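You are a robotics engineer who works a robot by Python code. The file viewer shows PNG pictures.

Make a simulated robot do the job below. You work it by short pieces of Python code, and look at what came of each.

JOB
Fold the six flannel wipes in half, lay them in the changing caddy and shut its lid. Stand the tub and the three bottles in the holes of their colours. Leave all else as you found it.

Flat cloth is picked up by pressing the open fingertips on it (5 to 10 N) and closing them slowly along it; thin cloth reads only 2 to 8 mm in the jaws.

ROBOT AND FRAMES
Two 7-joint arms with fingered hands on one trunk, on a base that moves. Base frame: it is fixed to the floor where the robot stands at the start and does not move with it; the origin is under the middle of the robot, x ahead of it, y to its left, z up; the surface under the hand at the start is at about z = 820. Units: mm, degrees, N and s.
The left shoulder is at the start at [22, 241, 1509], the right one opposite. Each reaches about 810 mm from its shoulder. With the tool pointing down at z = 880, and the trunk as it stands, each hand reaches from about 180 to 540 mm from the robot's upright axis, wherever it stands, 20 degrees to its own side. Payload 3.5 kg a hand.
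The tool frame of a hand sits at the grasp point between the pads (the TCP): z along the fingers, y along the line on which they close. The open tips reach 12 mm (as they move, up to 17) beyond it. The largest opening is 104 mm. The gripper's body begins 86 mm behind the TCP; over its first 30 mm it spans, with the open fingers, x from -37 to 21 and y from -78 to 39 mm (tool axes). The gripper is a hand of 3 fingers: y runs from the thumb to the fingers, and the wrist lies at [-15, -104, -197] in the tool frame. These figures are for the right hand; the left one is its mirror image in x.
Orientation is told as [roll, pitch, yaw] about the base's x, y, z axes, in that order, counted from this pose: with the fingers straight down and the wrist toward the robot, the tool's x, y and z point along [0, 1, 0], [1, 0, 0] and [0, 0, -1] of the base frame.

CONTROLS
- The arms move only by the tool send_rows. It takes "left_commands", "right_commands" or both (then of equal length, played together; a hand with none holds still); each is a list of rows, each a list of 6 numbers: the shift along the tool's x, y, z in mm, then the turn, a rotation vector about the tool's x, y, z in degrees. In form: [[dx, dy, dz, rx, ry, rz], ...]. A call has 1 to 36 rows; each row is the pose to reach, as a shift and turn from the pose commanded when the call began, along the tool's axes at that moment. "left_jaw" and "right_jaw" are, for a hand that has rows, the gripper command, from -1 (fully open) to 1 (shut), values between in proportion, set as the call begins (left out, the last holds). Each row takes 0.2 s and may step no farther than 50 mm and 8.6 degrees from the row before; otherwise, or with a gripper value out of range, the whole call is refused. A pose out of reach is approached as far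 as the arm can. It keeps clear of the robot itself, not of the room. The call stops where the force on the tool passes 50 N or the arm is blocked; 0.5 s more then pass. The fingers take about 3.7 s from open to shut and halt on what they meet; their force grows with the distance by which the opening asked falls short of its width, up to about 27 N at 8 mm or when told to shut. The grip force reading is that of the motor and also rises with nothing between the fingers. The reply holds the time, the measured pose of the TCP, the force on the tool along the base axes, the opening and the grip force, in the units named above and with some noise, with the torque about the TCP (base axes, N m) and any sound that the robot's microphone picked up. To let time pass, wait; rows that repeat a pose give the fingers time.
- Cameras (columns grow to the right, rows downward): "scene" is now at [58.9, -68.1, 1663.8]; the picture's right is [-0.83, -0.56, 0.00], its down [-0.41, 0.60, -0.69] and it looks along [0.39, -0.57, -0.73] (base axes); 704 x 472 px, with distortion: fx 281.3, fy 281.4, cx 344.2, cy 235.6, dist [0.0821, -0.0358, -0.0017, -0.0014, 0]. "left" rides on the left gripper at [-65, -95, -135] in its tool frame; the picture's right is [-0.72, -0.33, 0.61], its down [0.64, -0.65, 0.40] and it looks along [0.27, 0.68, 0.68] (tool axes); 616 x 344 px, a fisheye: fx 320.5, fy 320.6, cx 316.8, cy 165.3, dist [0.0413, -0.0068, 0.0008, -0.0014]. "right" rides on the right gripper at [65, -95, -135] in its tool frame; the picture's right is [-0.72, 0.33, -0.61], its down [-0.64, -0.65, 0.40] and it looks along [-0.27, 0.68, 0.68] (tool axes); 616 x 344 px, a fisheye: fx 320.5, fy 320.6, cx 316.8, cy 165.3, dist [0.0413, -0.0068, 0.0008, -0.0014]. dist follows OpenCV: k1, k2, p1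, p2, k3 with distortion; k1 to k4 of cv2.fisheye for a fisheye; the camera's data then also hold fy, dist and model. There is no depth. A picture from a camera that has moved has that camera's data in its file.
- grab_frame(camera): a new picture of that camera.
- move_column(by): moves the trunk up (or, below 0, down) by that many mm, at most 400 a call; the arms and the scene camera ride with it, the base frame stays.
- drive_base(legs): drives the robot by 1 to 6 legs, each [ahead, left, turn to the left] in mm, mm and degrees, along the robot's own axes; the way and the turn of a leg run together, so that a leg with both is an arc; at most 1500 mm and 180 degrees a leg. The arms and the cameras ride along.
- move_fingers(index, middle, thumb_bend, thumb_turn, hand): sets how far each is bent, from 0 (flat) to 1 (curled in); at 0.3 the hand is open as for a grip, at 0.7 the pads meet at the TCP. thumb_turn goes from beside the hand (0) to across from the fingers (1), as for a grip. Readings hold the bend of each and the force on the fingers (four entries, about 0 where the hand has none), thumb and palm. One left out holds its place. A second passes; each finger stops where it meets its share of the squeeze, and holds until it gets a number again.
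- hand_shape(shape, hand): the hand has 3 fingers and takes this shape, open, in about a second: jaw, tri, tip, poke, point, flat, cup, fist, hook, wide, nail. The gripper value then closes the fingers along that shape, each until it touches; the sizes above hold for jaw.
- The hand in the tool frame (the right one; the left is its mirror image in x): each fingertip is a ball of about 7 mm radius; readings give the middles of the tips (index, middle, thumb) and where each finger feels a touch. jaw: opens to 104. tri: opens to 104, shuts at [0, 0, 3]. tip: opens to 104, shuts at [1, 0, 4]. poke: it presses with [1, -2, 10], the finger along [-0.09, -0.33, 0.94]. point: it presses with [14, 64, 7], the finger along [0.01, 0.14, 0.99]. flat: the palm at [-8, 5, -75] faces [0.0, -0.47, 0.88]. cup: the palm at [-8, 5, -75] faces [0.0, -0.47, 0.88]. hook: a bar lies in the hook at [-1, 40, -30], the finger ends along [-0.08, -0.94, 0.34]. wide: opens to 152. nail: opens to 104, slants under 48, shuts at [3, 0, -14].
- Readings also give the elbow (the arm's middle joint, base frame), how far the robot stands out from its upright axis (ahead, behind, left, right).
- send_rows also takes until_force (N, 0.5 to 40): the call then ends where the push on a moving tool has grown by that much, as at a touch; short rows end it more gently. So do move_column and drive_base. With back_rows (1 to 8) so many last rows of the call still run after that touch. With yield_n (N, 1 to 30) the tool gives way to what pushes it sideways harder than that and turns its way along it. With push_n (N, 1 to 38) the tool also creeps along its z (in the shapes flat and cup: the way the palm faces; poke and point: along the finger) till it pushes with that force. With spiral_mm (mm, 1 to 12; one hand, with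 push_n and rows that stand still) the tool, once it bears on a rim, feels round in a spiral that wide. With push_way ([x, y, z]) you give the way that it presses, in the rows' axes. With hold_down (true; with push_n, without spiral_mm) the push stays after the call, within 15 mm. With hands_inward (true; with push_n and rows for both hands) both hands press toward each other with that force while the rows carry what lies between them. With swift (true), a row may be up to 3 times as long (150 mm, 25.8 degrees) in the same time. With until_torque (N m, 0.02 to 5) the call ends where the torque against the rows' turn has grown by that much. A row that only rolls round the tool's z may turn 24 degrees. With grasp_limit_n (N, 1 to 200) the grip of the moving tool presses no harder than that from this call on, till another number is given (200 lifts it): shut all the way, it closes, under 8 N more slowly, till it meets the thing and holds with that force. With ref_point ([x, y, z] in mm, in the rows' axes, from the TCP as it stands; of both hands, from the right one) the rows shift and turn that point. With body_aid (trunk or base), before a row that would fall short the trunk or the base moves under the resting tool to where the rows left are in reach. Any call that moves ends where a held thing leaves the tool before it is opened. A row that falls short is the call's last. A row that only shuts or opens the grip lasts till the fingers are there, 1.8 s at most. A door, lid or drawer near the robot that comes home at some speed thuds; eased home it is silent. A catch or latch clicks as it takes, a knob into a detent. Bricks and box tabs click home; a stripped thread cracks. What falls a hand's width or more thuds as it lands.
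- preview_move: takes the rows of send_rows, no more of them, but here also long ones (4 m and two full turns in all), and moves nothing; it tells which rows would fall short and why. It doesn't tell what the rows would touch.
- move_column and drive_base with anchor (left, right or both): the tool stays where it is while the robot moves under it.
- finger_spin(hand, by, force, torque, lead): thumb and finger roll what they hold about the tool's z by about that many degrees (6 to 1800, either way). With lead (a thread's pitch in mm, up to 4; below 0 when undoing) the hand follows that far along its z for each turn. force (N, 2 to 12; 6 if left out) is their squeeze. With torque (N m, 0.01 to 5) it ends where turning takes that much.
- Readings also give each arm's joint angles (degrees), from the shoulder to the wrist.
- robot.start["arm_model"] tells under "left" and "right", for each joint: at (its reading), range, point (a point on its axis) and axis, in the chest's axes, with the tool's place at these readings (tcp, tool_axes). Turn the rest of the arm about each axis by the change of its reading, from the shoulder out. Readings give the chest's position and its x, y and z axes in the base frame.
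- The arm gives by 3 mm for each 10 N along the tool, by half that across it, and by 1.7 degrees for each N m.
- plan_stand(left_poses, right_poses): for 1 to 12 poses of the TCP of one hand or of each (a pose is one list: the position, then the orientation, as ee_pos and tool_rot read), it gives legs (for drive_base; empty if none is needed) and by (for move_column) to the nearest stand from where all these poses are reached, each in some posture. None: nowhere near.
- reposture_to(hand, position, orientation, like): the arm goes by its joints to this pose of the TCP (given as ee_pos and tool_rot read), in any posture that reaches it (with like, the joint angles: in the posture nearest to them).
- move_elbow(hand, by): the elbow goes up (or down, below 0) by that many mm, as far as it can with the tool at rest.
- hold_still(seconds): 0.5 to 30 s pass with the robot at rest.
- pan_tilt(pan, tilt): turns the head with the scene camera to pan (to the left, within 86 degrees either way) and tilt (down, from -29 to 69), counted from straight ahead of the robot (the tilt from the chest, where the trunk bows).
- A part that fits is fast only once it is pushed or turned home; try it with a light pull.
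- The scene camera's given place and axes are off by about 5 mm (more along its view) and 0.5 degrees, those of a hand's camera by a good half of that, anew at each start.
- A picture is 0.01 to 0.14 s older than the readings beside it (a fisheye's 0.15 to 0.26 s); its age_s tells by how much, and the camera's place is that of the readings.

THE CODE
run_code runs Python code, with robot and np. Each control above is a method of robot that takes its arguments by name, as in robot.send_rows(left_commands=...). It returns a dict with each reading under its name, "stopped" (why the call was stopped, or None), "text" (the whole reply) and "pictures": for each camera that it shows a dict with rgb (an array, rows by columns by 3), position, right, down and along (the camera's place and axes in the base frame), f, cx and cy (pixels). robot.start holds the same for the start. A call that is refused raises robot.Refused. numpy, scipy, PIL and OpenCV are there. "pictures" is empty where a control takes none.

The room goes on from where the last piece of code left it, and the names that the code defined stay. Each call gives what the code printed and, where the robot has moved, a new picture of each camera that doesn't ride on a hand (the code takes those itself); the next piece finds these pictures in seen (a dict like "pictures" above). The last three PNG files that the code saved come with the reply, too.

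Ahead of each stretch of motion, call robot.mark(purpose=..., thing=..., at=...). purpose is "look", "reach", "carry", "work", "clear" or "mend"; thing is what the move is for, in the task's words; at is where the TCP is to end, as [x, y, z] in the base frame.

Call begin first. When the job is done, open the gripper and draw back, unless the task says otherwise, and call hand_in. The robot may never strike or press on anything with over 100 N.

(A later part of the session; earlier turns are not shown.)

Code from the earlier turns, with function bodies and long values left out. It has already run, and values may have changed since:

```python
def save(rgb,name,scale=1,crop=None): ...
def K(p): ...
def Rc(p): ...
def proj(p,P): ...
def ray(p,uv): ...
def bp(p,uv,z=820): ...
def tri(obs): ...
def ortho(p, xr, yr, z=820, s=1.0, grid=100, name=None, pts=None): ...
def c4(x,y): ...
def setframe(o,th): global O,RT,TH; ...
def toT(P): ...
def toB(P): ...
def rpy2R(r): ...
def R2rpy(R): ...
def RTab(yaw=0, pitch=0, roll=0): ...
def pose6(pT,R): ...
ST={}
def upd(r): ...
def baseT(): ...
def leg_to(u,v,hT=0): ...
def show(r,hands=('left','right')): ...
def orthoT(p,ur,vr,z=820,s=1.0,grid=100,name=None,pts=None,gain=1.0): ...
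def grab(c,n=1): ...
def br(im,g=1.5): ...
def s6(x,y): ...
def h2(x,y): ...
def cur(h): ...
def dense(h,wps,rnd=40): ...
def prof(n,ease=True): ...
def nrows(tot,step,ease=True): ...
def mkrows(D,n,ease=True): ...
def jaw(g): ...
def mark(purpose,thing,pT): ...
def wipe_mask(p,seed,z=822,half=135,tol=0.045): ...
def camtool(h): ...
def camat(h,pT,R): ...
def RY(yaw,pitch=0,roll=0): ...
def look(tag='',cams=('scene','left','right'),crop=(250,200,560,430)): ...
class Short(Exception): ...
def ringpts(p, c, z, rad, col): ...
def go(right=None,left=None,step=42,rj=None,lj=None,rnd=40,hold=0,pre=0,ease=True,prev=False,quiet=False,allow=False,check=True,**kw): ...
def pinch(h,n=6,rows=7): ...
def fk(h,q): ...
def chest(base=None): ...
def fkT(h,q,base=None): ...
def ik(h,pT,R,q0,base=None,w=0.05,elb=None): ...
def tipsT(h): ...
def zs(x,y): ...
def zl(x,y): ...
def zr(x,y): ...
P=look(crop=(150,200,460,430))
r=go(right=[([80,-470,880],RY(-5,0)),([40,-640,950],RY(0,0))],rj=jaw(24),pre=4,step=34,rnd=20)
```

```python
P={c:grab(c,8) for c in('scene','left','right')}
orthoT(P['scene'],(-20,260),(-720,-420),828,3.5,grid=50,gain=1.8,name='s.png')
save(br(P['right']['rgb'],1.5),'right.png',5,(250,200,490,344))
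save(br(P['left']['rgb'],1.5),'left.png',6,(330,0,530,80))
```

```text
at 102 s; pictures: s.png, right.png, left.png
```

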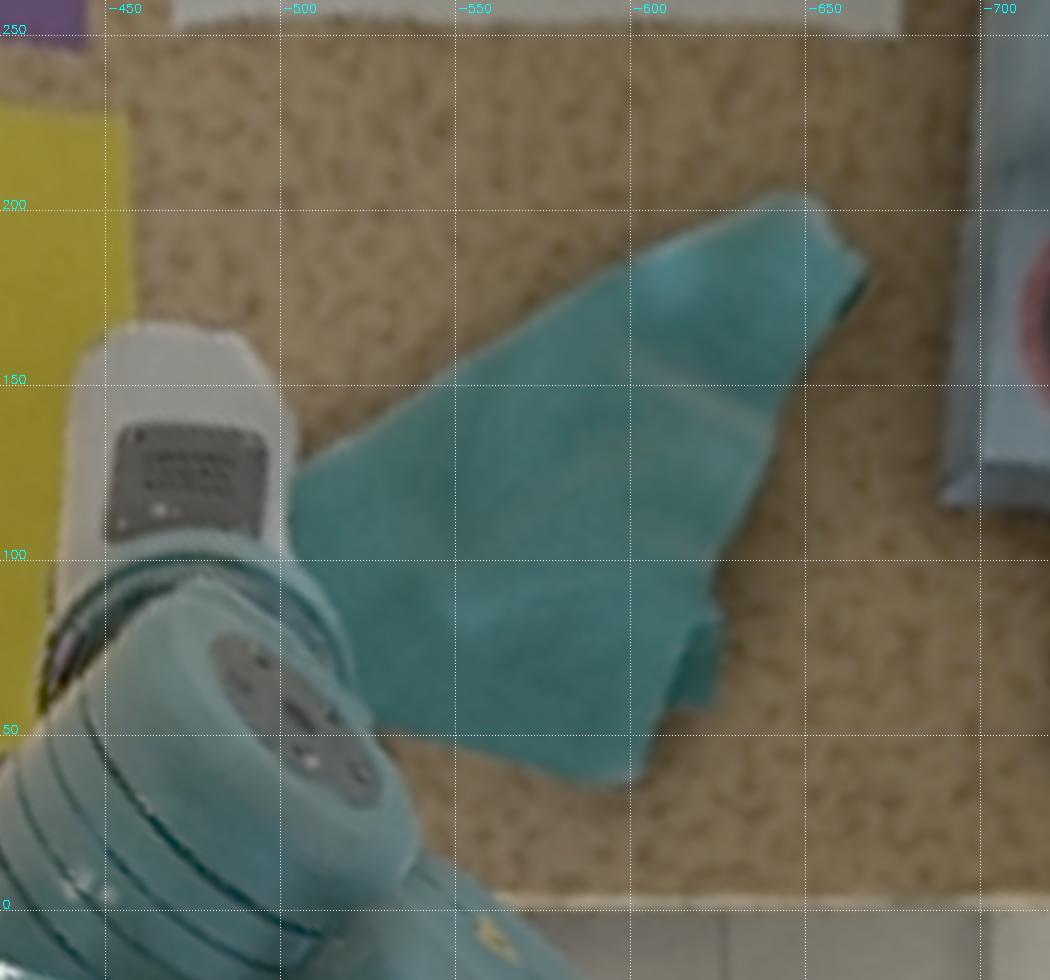

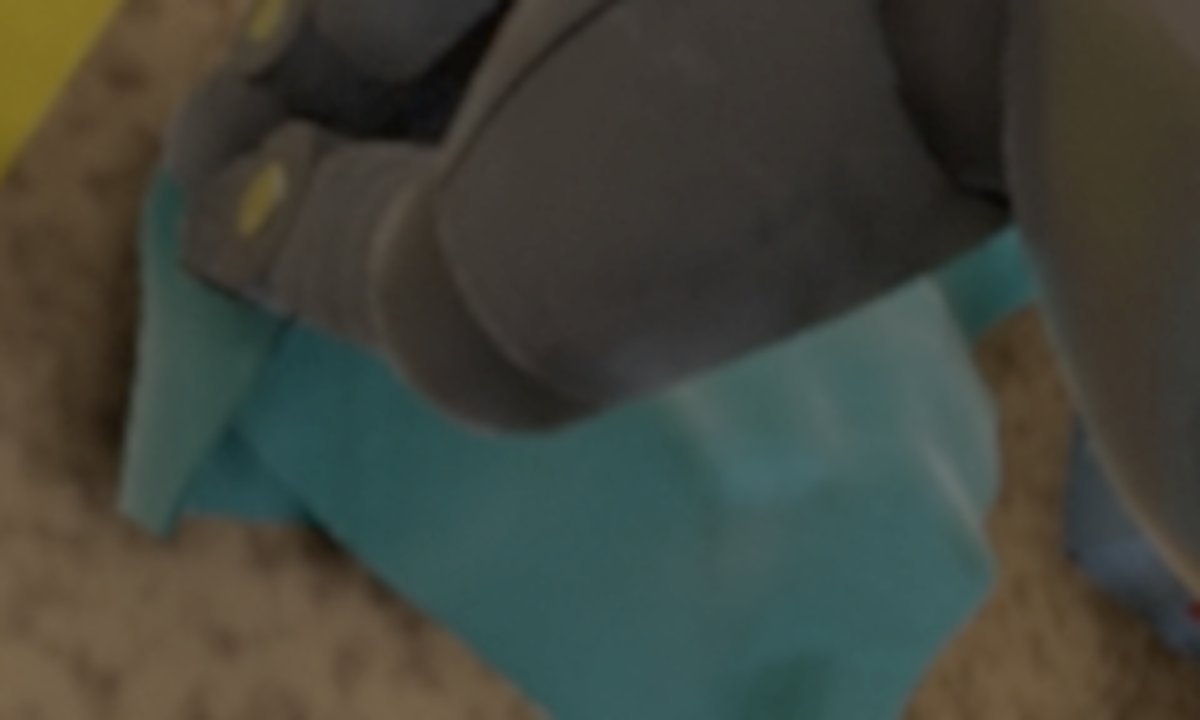

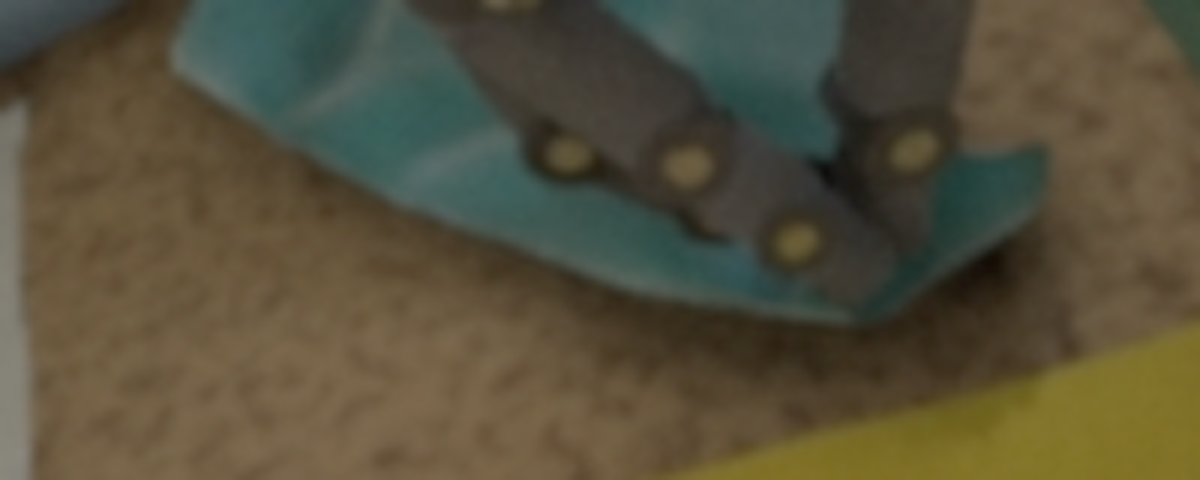

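```python
r=go(right=[([92,-480,876],RY(-3,0)),([100,-560,895],RY(0,0)),([85,-655,900],RY(5,0))],rj=jaw(24),pre=4,step=34,rnd=20)
P={c:grab(c,6) for c in('scene','left','right')}
orthoT(P['scene'],(-20,260),(-720,-420),828,3.5,grid=50,gain=1.6,name='s.png')
save(br(P['right']['rgb'],1.5),'right.png',2.5)
save(br(P['left']['rgb'],1.5),'left.png',5,(320,0,560,120))
```

```text
t 105.7 stopped None base [-197.1 -420.6  -24.5] chest z 1319.6 out [410.0, 240.0, 600.0, 480.0]
  right T [  86.1 -656.1  899.8] rpyT [ 0.1 -0.3  5.3] F [ 0.4 -0.4  0.2] gap 24.6 grip 0.1 elbowT [-244.6 -843.6 1081. ]
at 106 s; pictures: scene, s.png, right.png, left.png
```

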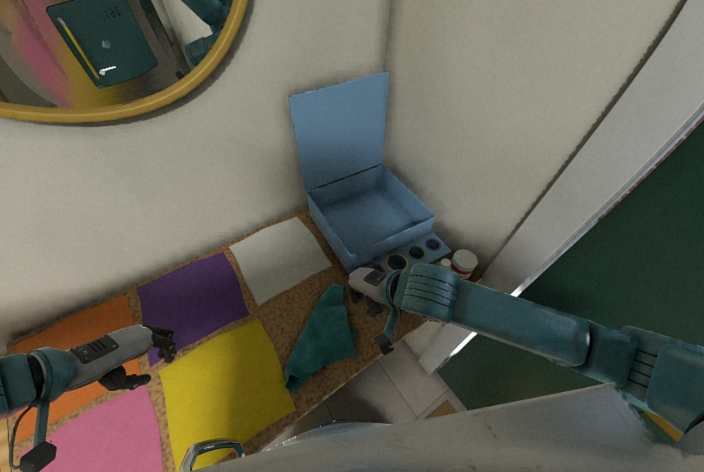

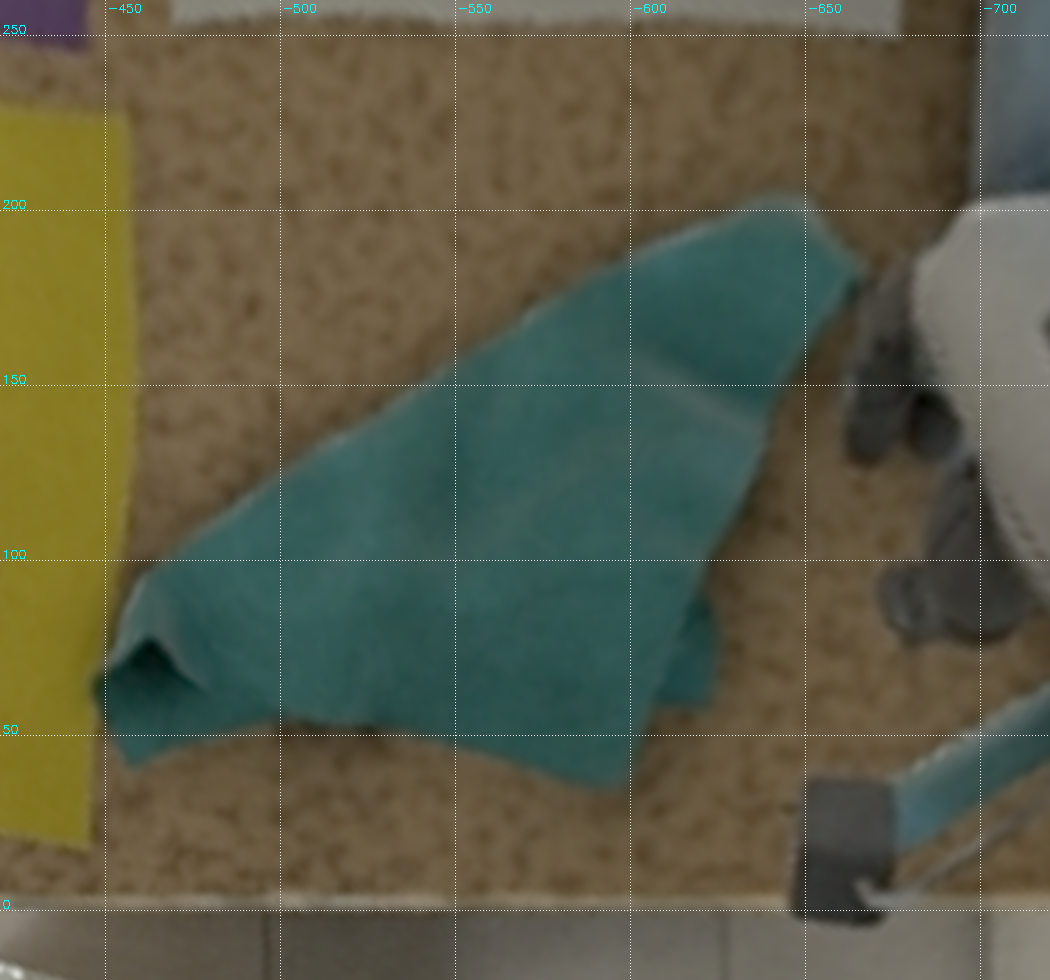

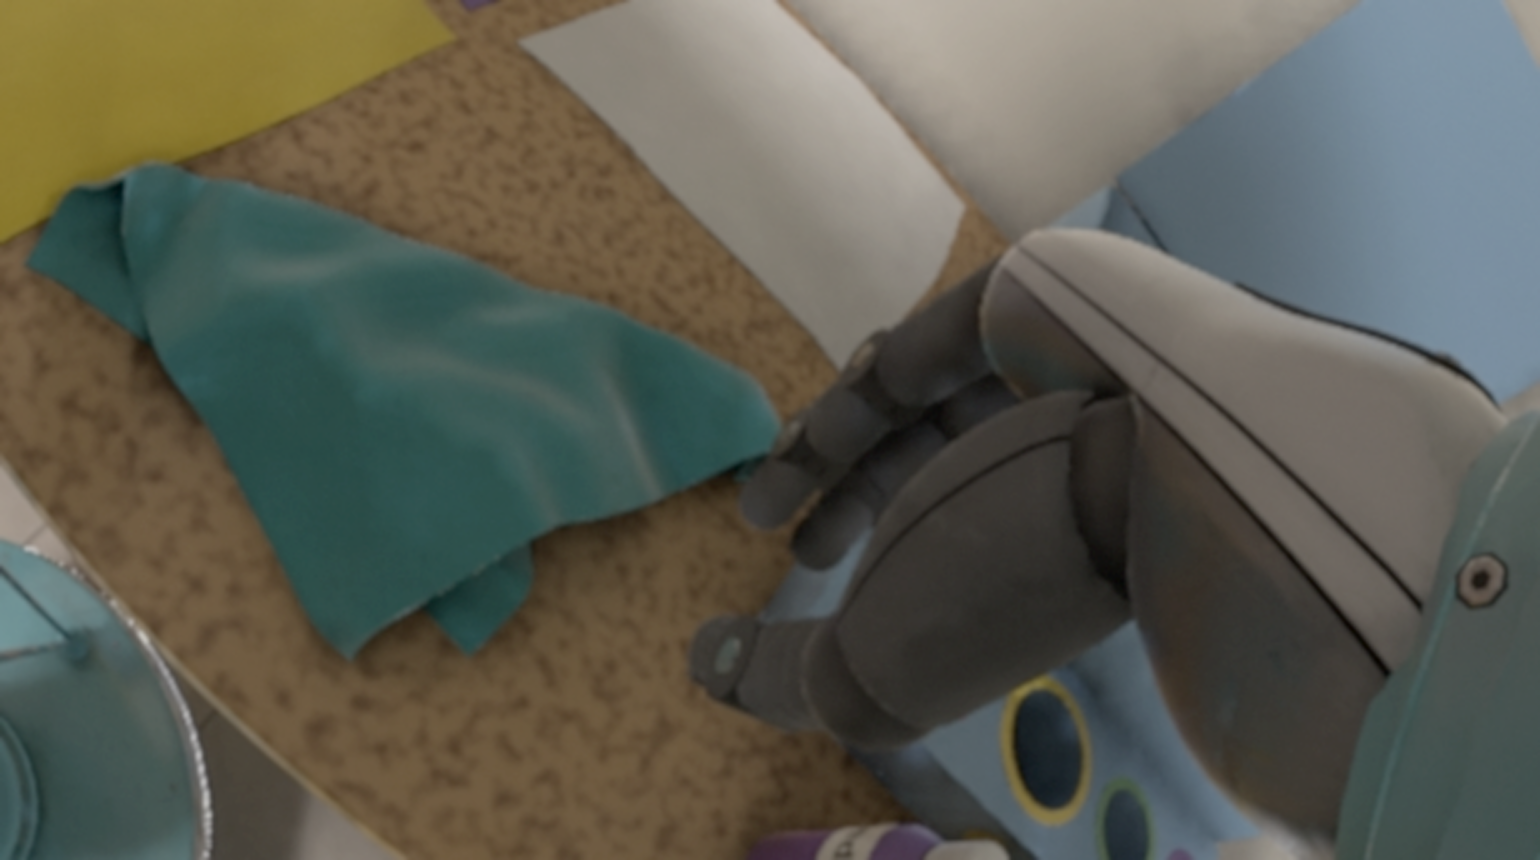

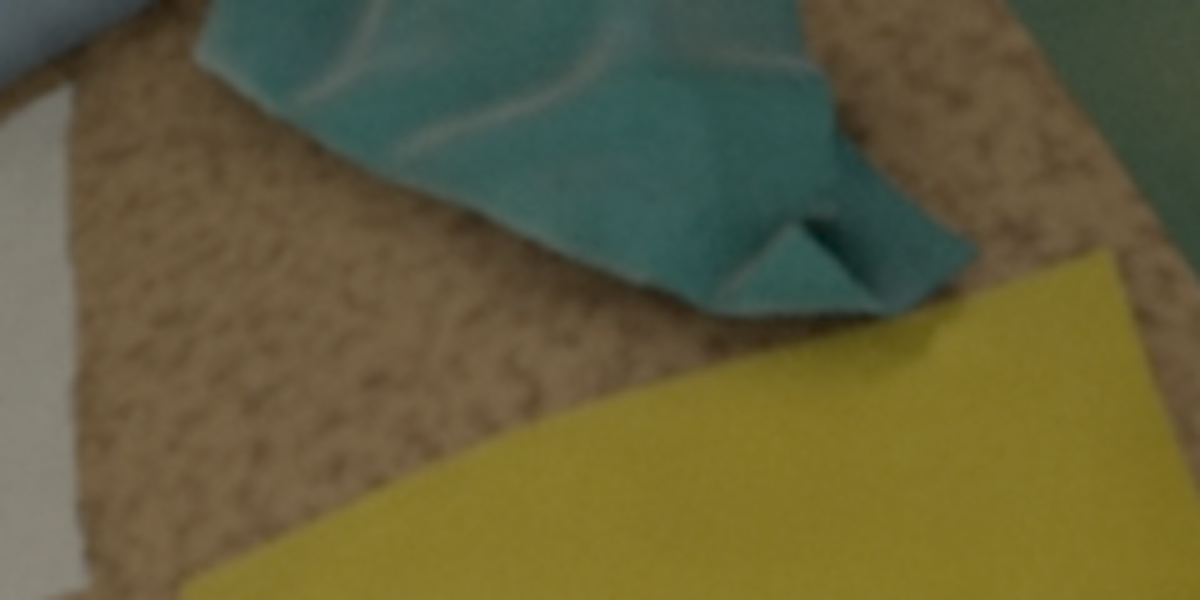

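```python
def o2uv(p,u,v,z): return proj(p,toB([u,v,z]))[0]
for n,(u,v),px in [('B',(35,-595),(350,658)),('A',(41,-458),(27,266)),('C',(58,-622),(473,654))]:
    X,e=tri([(P['scene'],o2uv(P['scene'],u,v,828)),(P['right'],((px[0]+.5)/2.5-.5,(px[1]+.5)/2.5-.5))]);print(n,toT(X),e)
r=go(right=[([58,-587,868],RY(10,0)),([58,-587,837],RY(10,0))],rj=jaw(21),step=30,rnd=15)
pinch('right',6,6)
r=go(right=[([70,-592,865],RY(10,0)),([130,-610,890],RY(5,0))],left=[([110,-420,900],RY(-65,0)),([66,-474,865],RY(-60,0))],step=30,rnd=15)
P=look(crop=(150,200,460,430))
orthoT(P['left'],(-20,260),(-720,-420),823,3.5,grid=50,gain=1.6,name='s.png',pts=tipsT('left'))
```

```text
B [  41.9 -603.   783.5] [2.3, 2.3]
A [  40.6 -457.5  815.2] [3.1, 3.1]
C [  68.5 -631.8  781.8] [0.9, 0.9]
t 107.2 stopped None base [-197.1 -420.6  -24.5] chest z 1319.6 out [360.0, 240.0, 600.0, 440.0]
  right T [  57.3 -586.6  836.4] rpyT [0.  0.2 9.7] F [ 0.4 -0.2  0.6] gap 22.3 grip 0.0 elbowT [-257.2 -797.2 1051. ]
pressed at 833.4 6.7
t 110.8 stopped None base [-197.1 -420.6  -24.5] chest z 1319.6 out [350.0, 240.0, 600.0, 440.0]
  right T [  58.6 -585.9  833.5] rpyT [ 0.  -0.1  9.7] F [ 0.7 -0.2  5.6] gap 0.0 grip 27.3 elbowT [-257.8 -795.3 1050. ]
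  > left_mean force: [-1.18, 0.32, 0.45]
  > right_mean force: [0.71, -0.41, 5.63]
  tips [[5.6, 1.3, 3.6], [-8.9, 2.7, 4.0], [-1.5, -4.3, 3.1]]
t 113.3 stopped None base [-197.1 -420.6  -24.5] chest z 1320.2 out [420.0, 240.0, 470.0, 410.0]
  right T [ 129.  -610.1  886.3] rpyT [0.2 0.3 5.3] F [ 0.3 -0.2  0.1] gap 0.0 grip 27.1 elbowT [-199.9 -796.  1057. ]
  left T [  65.4 -474.2  864.8] rpyT [  0.    0.2 -59.9] F [-0.8  0.2 -0.2] gap 25.1 grip 0.0 elbowT [ 113.3 -113.2 1093. ]
at 113 s; pictures: scene, left.png, right.png, s.png
```

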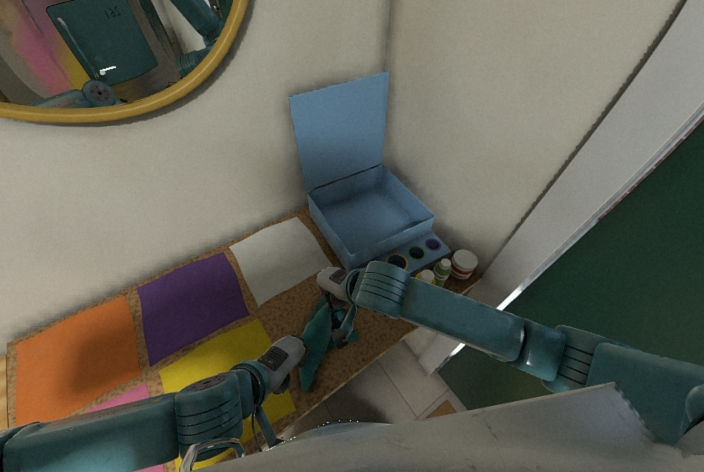

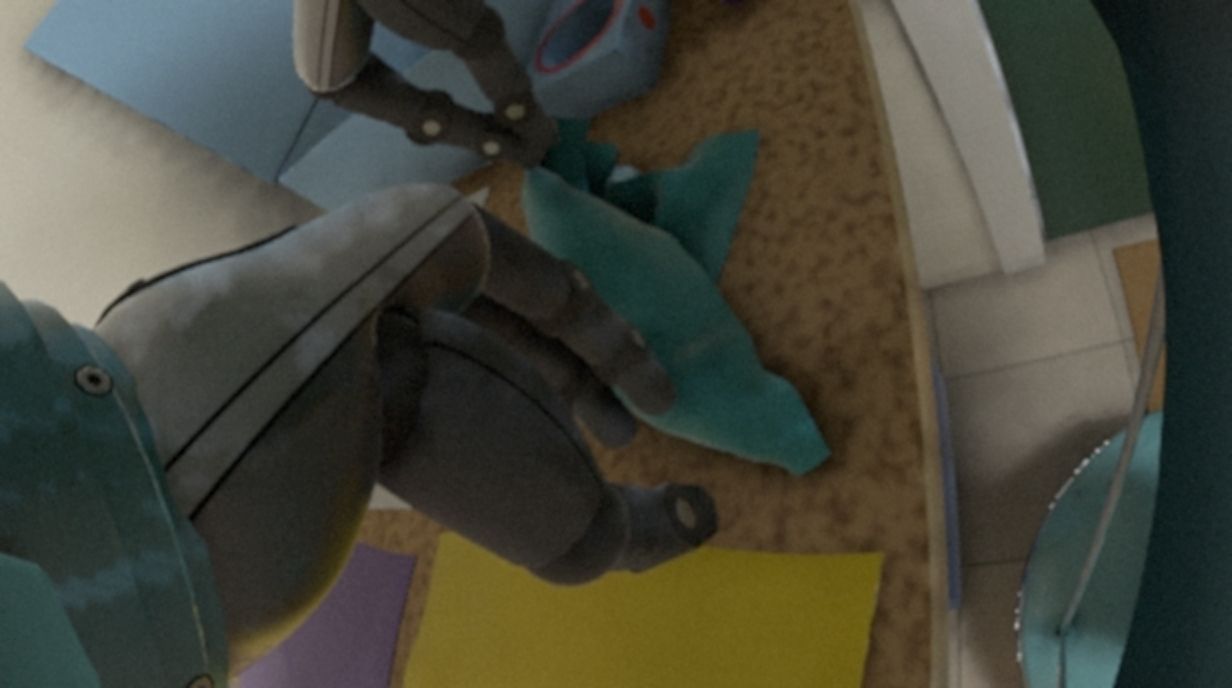

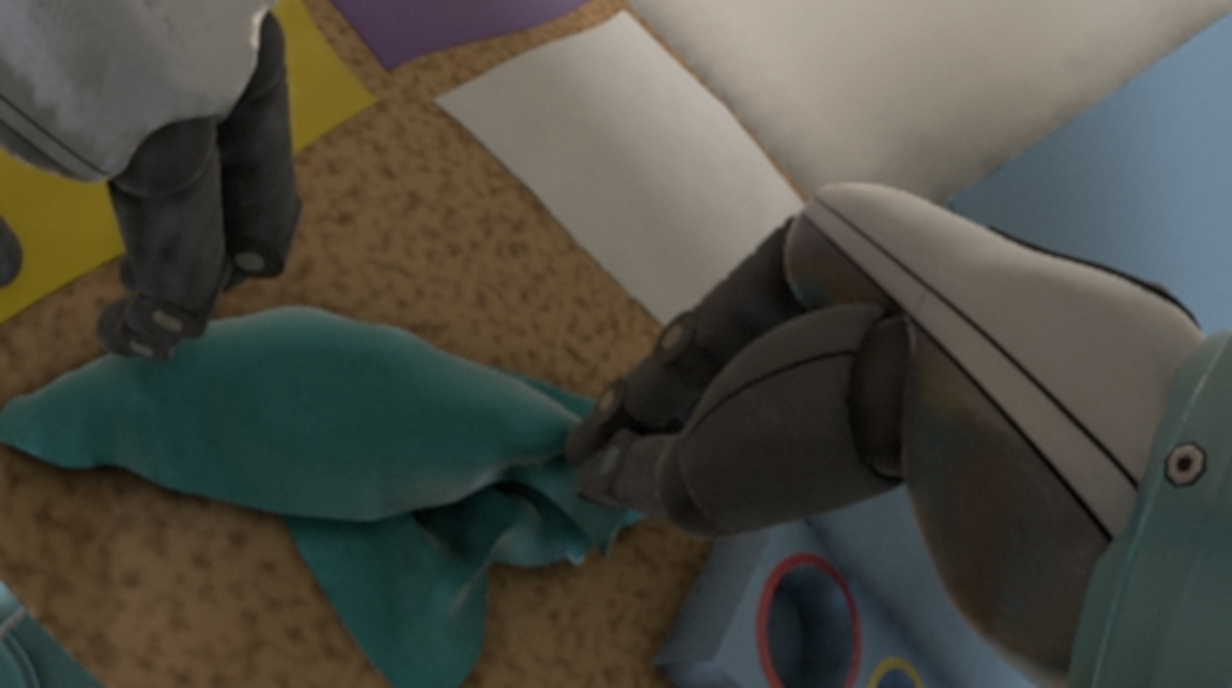

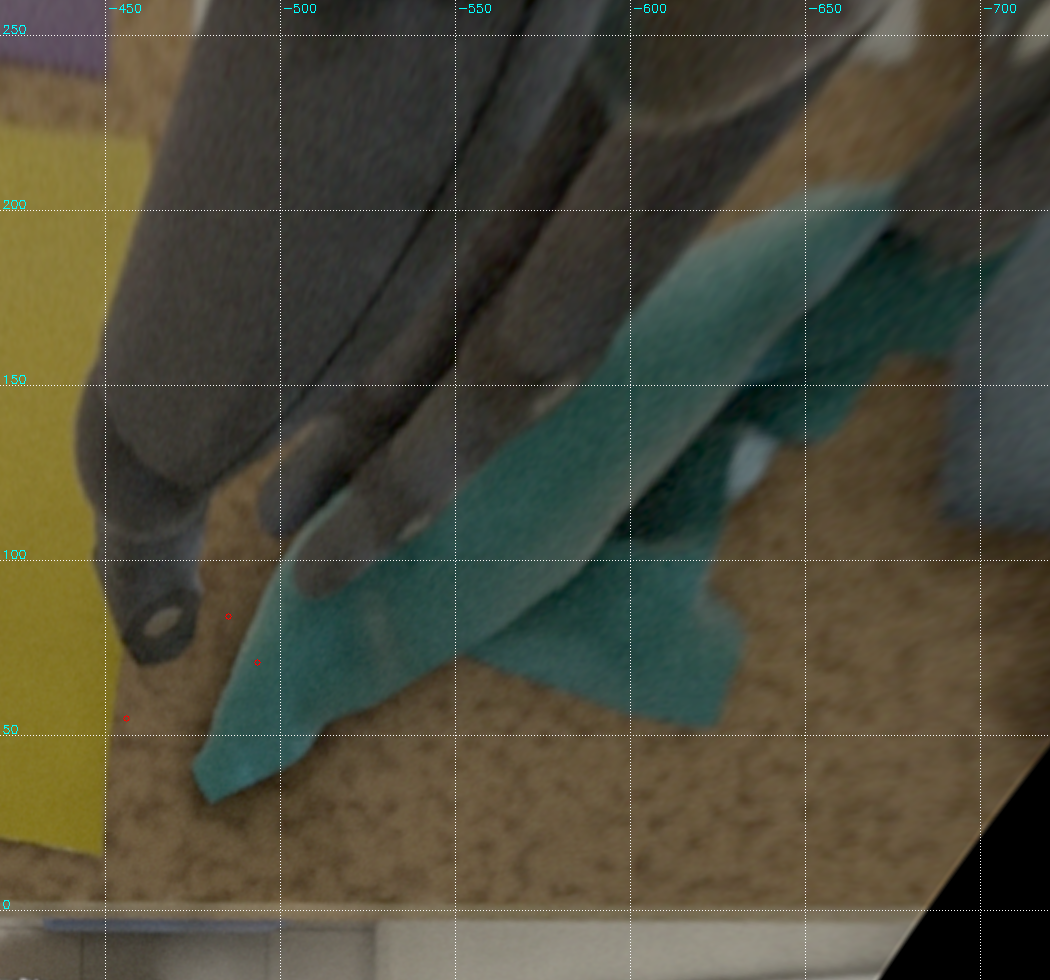

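```python
r=go(left=[([48,-497,858],RY(-58,0)),([48,-497,836],RY(-58,0))],lj=jaw(21),step=16,rnd=10)
pinch('left',6,6)
r=go(left=[([70,-492,880],RY(-58,0)),([160,-495,980],RY(-55,-10)),([225,-500,1050],RY(-50,-15))],right=[([135,-625,910],RY(5,0)),([170,-645,985],RY(5,-10)),([225,-650,1050],RY(5,-15))],step=34,rnd=25)
P=look(crop=(150,130,460,400))
```

```text
t 114.7 stopped None base [-197.1 -420.6  -24.5] chest z 1320.0 out [420.0, 240.0, 430.0, 420.0]
  left T [  48.4 -497.3  835.9] rpyT [  0.1   0.  -58.1] F [-1.4  0.2  0.6] gap 21.3 grip 0.1 elbowT [  97.4 -139.2 1071. ]
pressed at 832.8 5.6
t 118.4 stopped None base [-197.2 -420.6  -24.5] chest z 1320.1 out [420.0, 240.0, 430.0, 420.0]
  left T [  48.2 -497.3  832.3] rpyT [  0.1  -0.2 -58.1] F [-1.9  1.6  7.7] gap 0.0 grip 27.5 elbowT [  95.1 -138.8 1070. ]
  > left_mean force: [-1.02, 1.16, 5.02]
  > right_mean force: [-0.06, -0.03, -0.01]
  tips [[-6.7, 4.8, 3.3], [11.9, 3.6, 2.3], [1.9, -3.0, 2.4]]
t 121.0 stopped None base [-197.1 -420.6  -24.5] chest z 1320.0 out [520.0, 240.0, 520.0, 410.0]
  right T [ 224.5 -649.6 1050. ] rpyT [ -0.3 -14.7   5. ] F [-0.2 -0.2 -0.6] gap 0.0 grip 3.1 elbowT [-133.6 -823.3 1099. ]
  left T [ 225.9 -499.2 1047.6] rpyT [  0.1 -15.1 -49.9] F [-2.  -0.4 -0.8] gap 0.0 grip 26.9 elbowT [ 179.   -98.8 1173. ]
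at 121 s; pictures: scene, s.png, left.png, right.png
```

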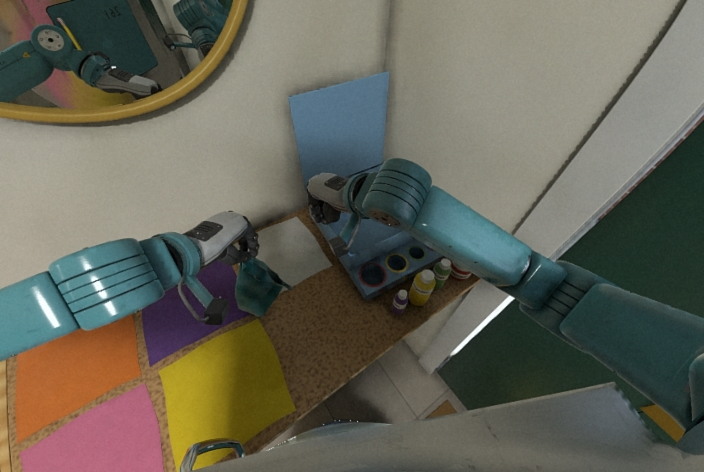

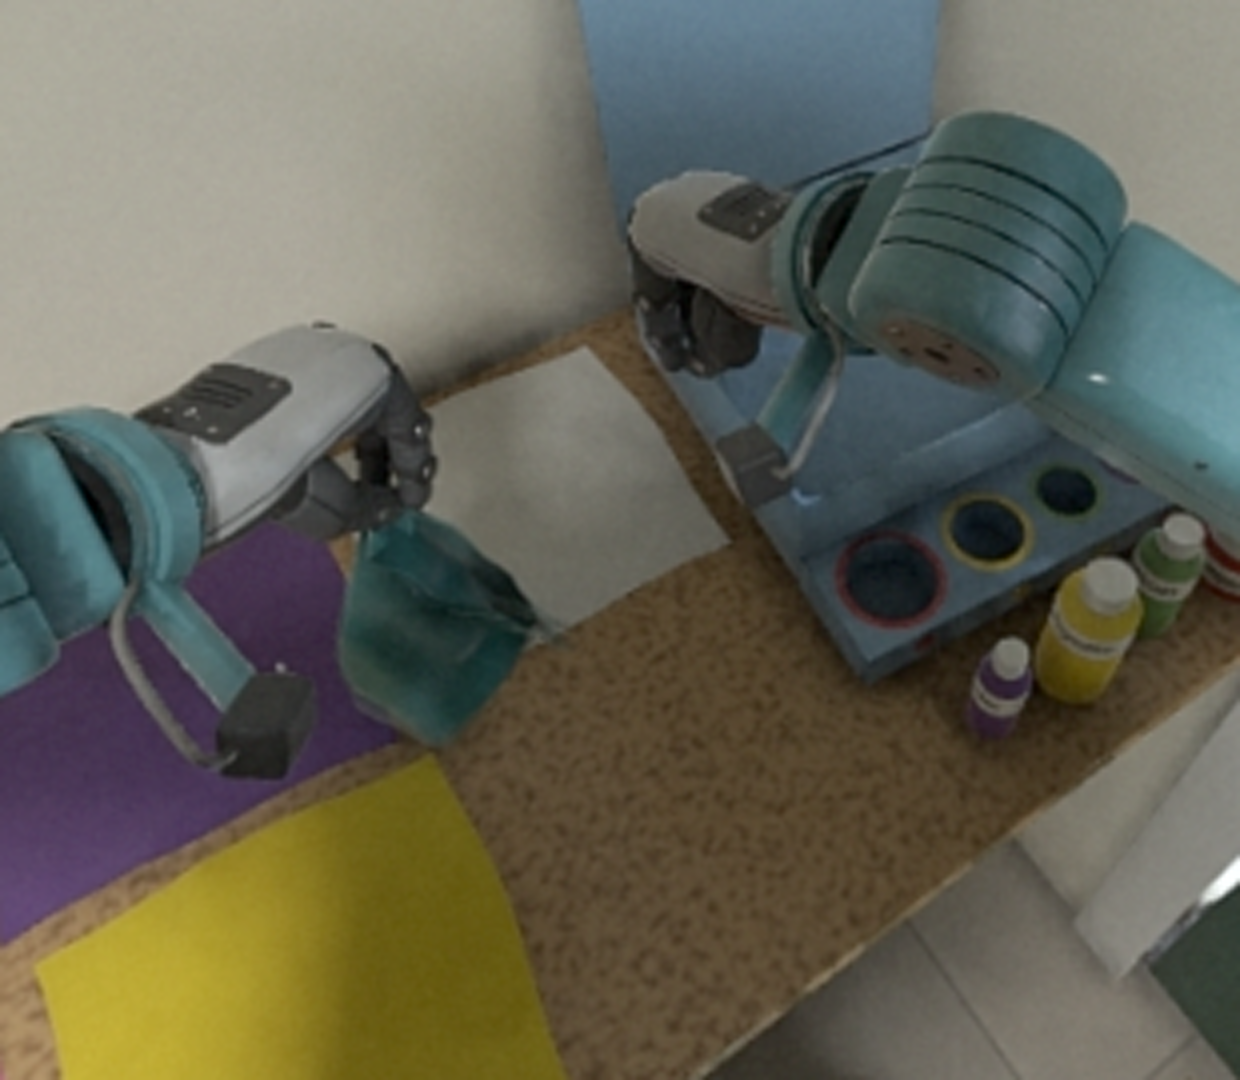

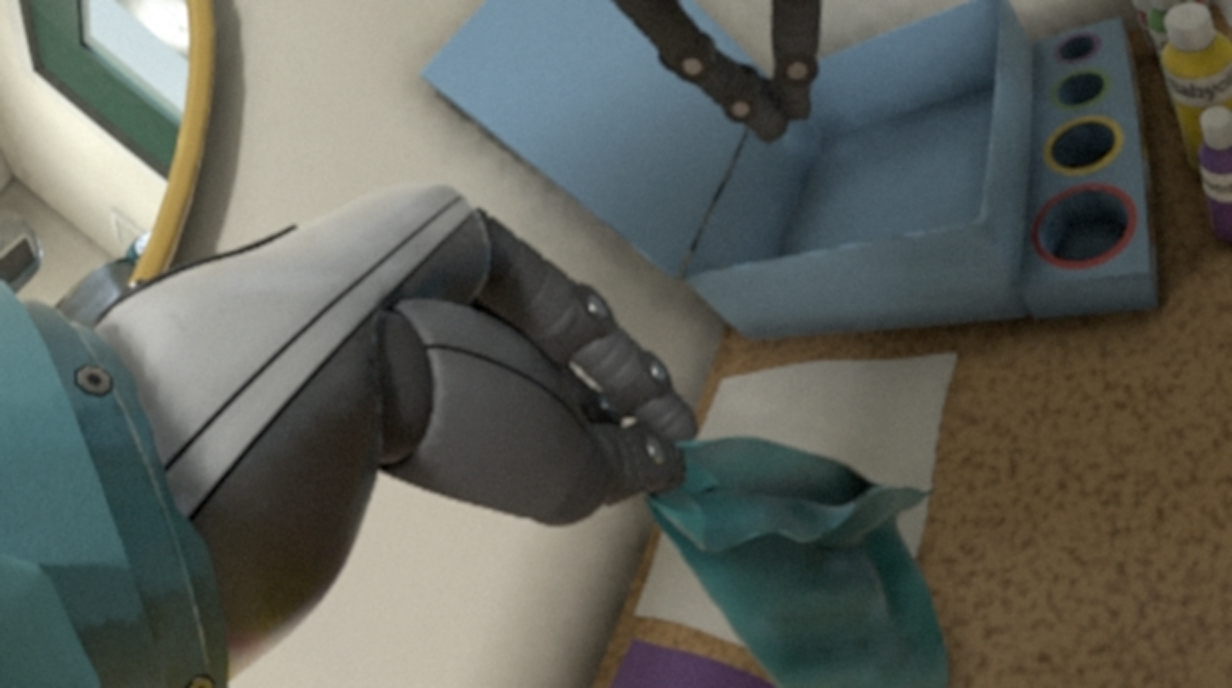

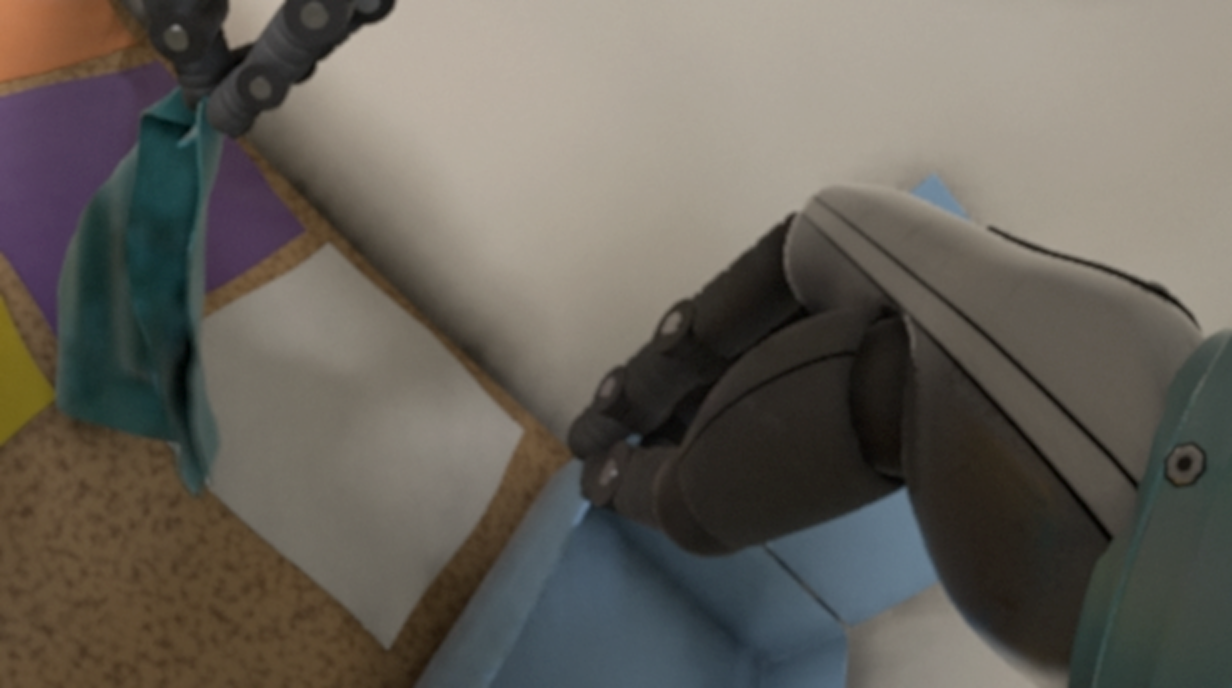

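```python
P={c:grab(c,8) for c in('scene','left','right')}
save(br(P['scene']['rgb'],1.8),'s.png',12,(222,245,302,325))
save(br(P['left']['rgb'],1.5),'left.png',6,(305,200,490,344))
save(br(P['right']['rgb'],1.7),'right.png',5,(10,25,150,260))
for n,ob in [('low tip',[('scene',(150+565/4,130+632/4)),('left',h2(930,492)),('right',h2(200,493))]),('left low',[('scene',(150+442/4,130+742/4)),('right',h2(58,410))])]:
    X,e=tri([(P[c],uv) for c,uv in ob]);print(n,toT(X),e)
```

```text
low tip [ 219.9 -555.3  883.2] [6.3, 3.6, 4.8]
left low [ 221.3 -466.8  827.7] [6.7, 6.7]
at 122 s; pictures: s.png, left.png, right.png
```

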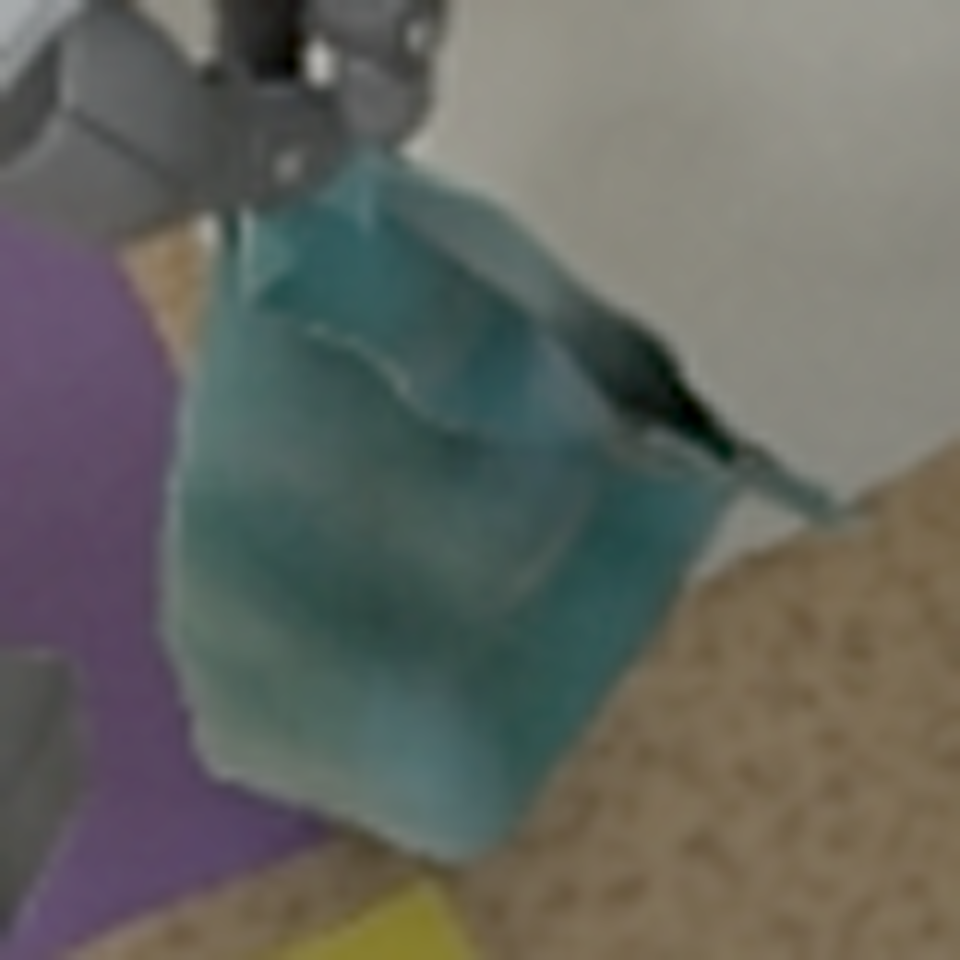

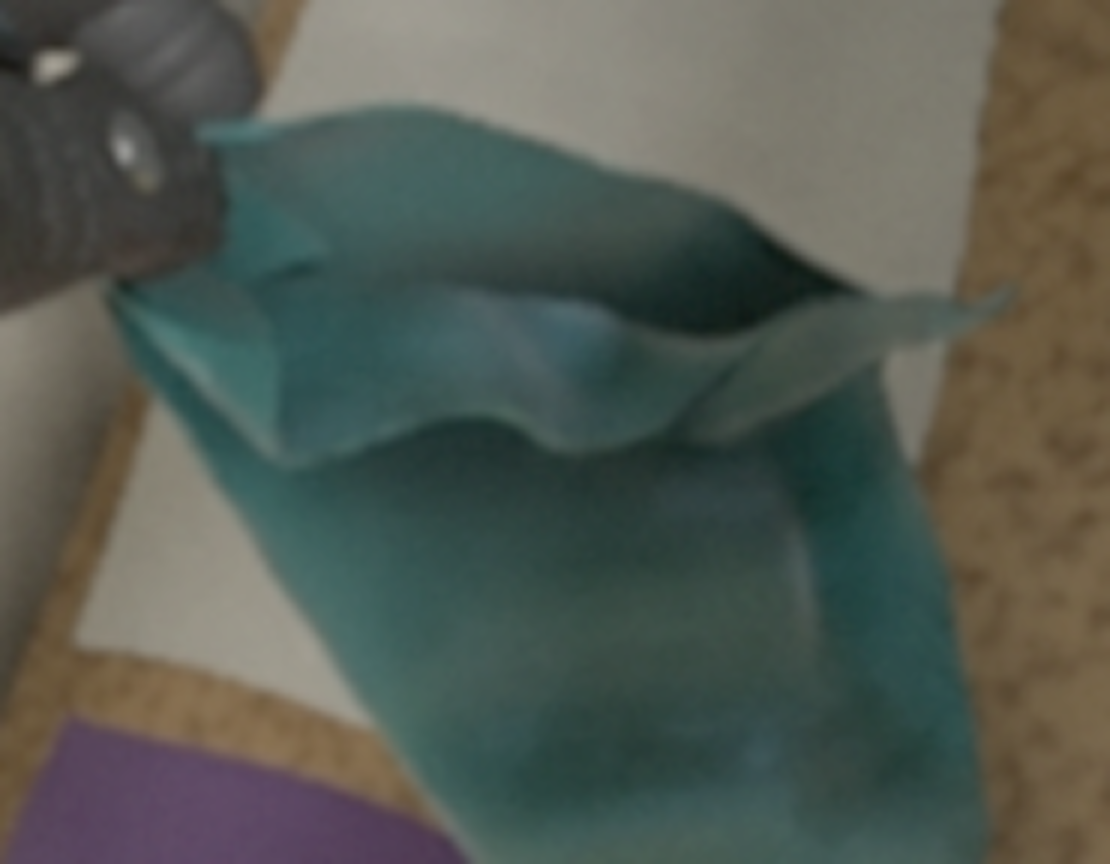

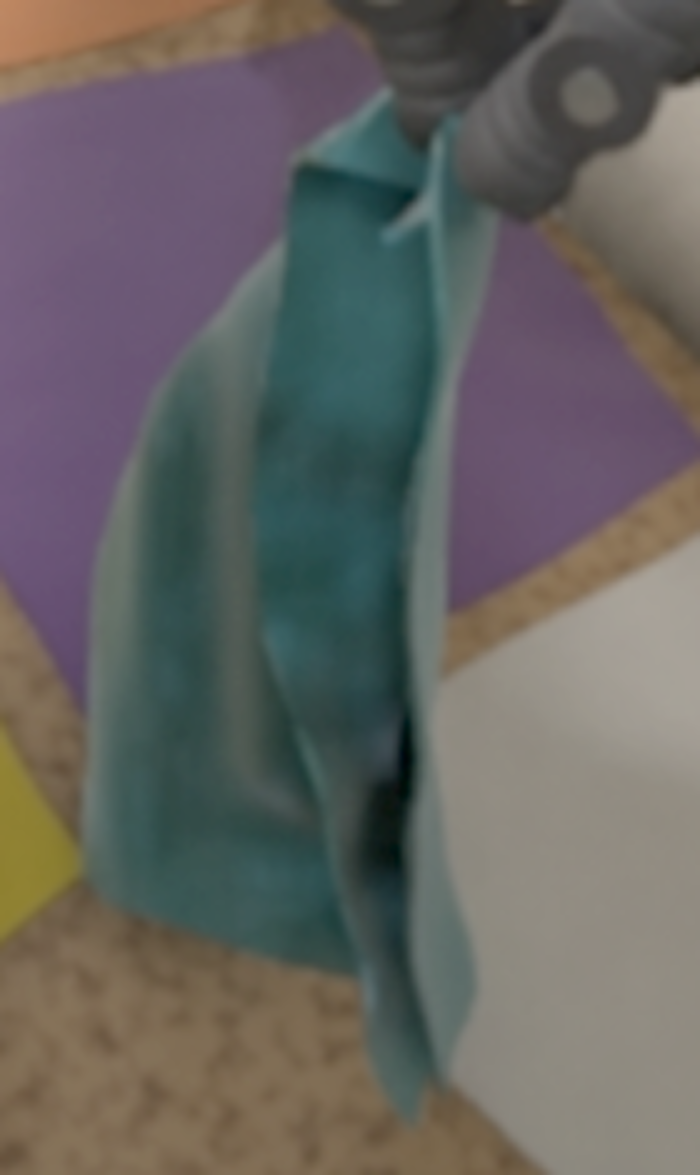

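```python
mark('mend','teal flannel wipe',[42,-492,845])
r=go(left=[([205,-640,1065],RY(-82,-10))],right=[([190,-800,1010],RY(0,-10))],rj=jaw(22),step=30)
r=go(left=[([185,-660,1045],RY(-85,-8)),([115,-578,950],RY(-85,-4)),([42,-492,845],RY(-85,0))],step=26,rnd=15)
P={c:grab(c,6) for c in('scene','left','right')}
orthoT(P['scene'],(-20,260),(-720,-420),828,3.5,grid=50,gain=1.6,name='s.png')
save(br(P['right']['rgb'],1.5),'right.png',2)
save(br(P['left']['rgb'],1.5),'left.png',2)
```

```text
t 124.5 stopped None base [-197.1 -420.6  -24.5] chest z 1320.2 out [560.0, 240.0, 410.0, 510.0]
  right T [ 190.9 -799.8 1009.8] rpyT [  0.2 -10.4  -0.2] F [ 0.4 -0.2 -0.5] gap 22.5 grip 0.2 elbowT [-212.5 -889.  1132. ]
  left T [ 203.9 -640.3 1064.8] rpyT [ -0.1  -9.9 -82.2] F [-0.7  0.9 -1. ] gap 0.0 grip 27.0 elbowT [ 222.1 -225.6 1205. ]
t 127.9 stopped None base [-197.1 -420.6  -24.5] chest z 1320.6 out [560.0, 240.0, 460.0, 510.0]
  left T [  41.9 -492.2  844.7] rpyT [ -0.2   0.  -84.9] F [-0.7  0.3  0.6] gap 0.0 grip 27.4 elbowT [ 128.6 -125.1 1100. ]
at 128 s; pictures: scene, s.png, right.png, left.png
```

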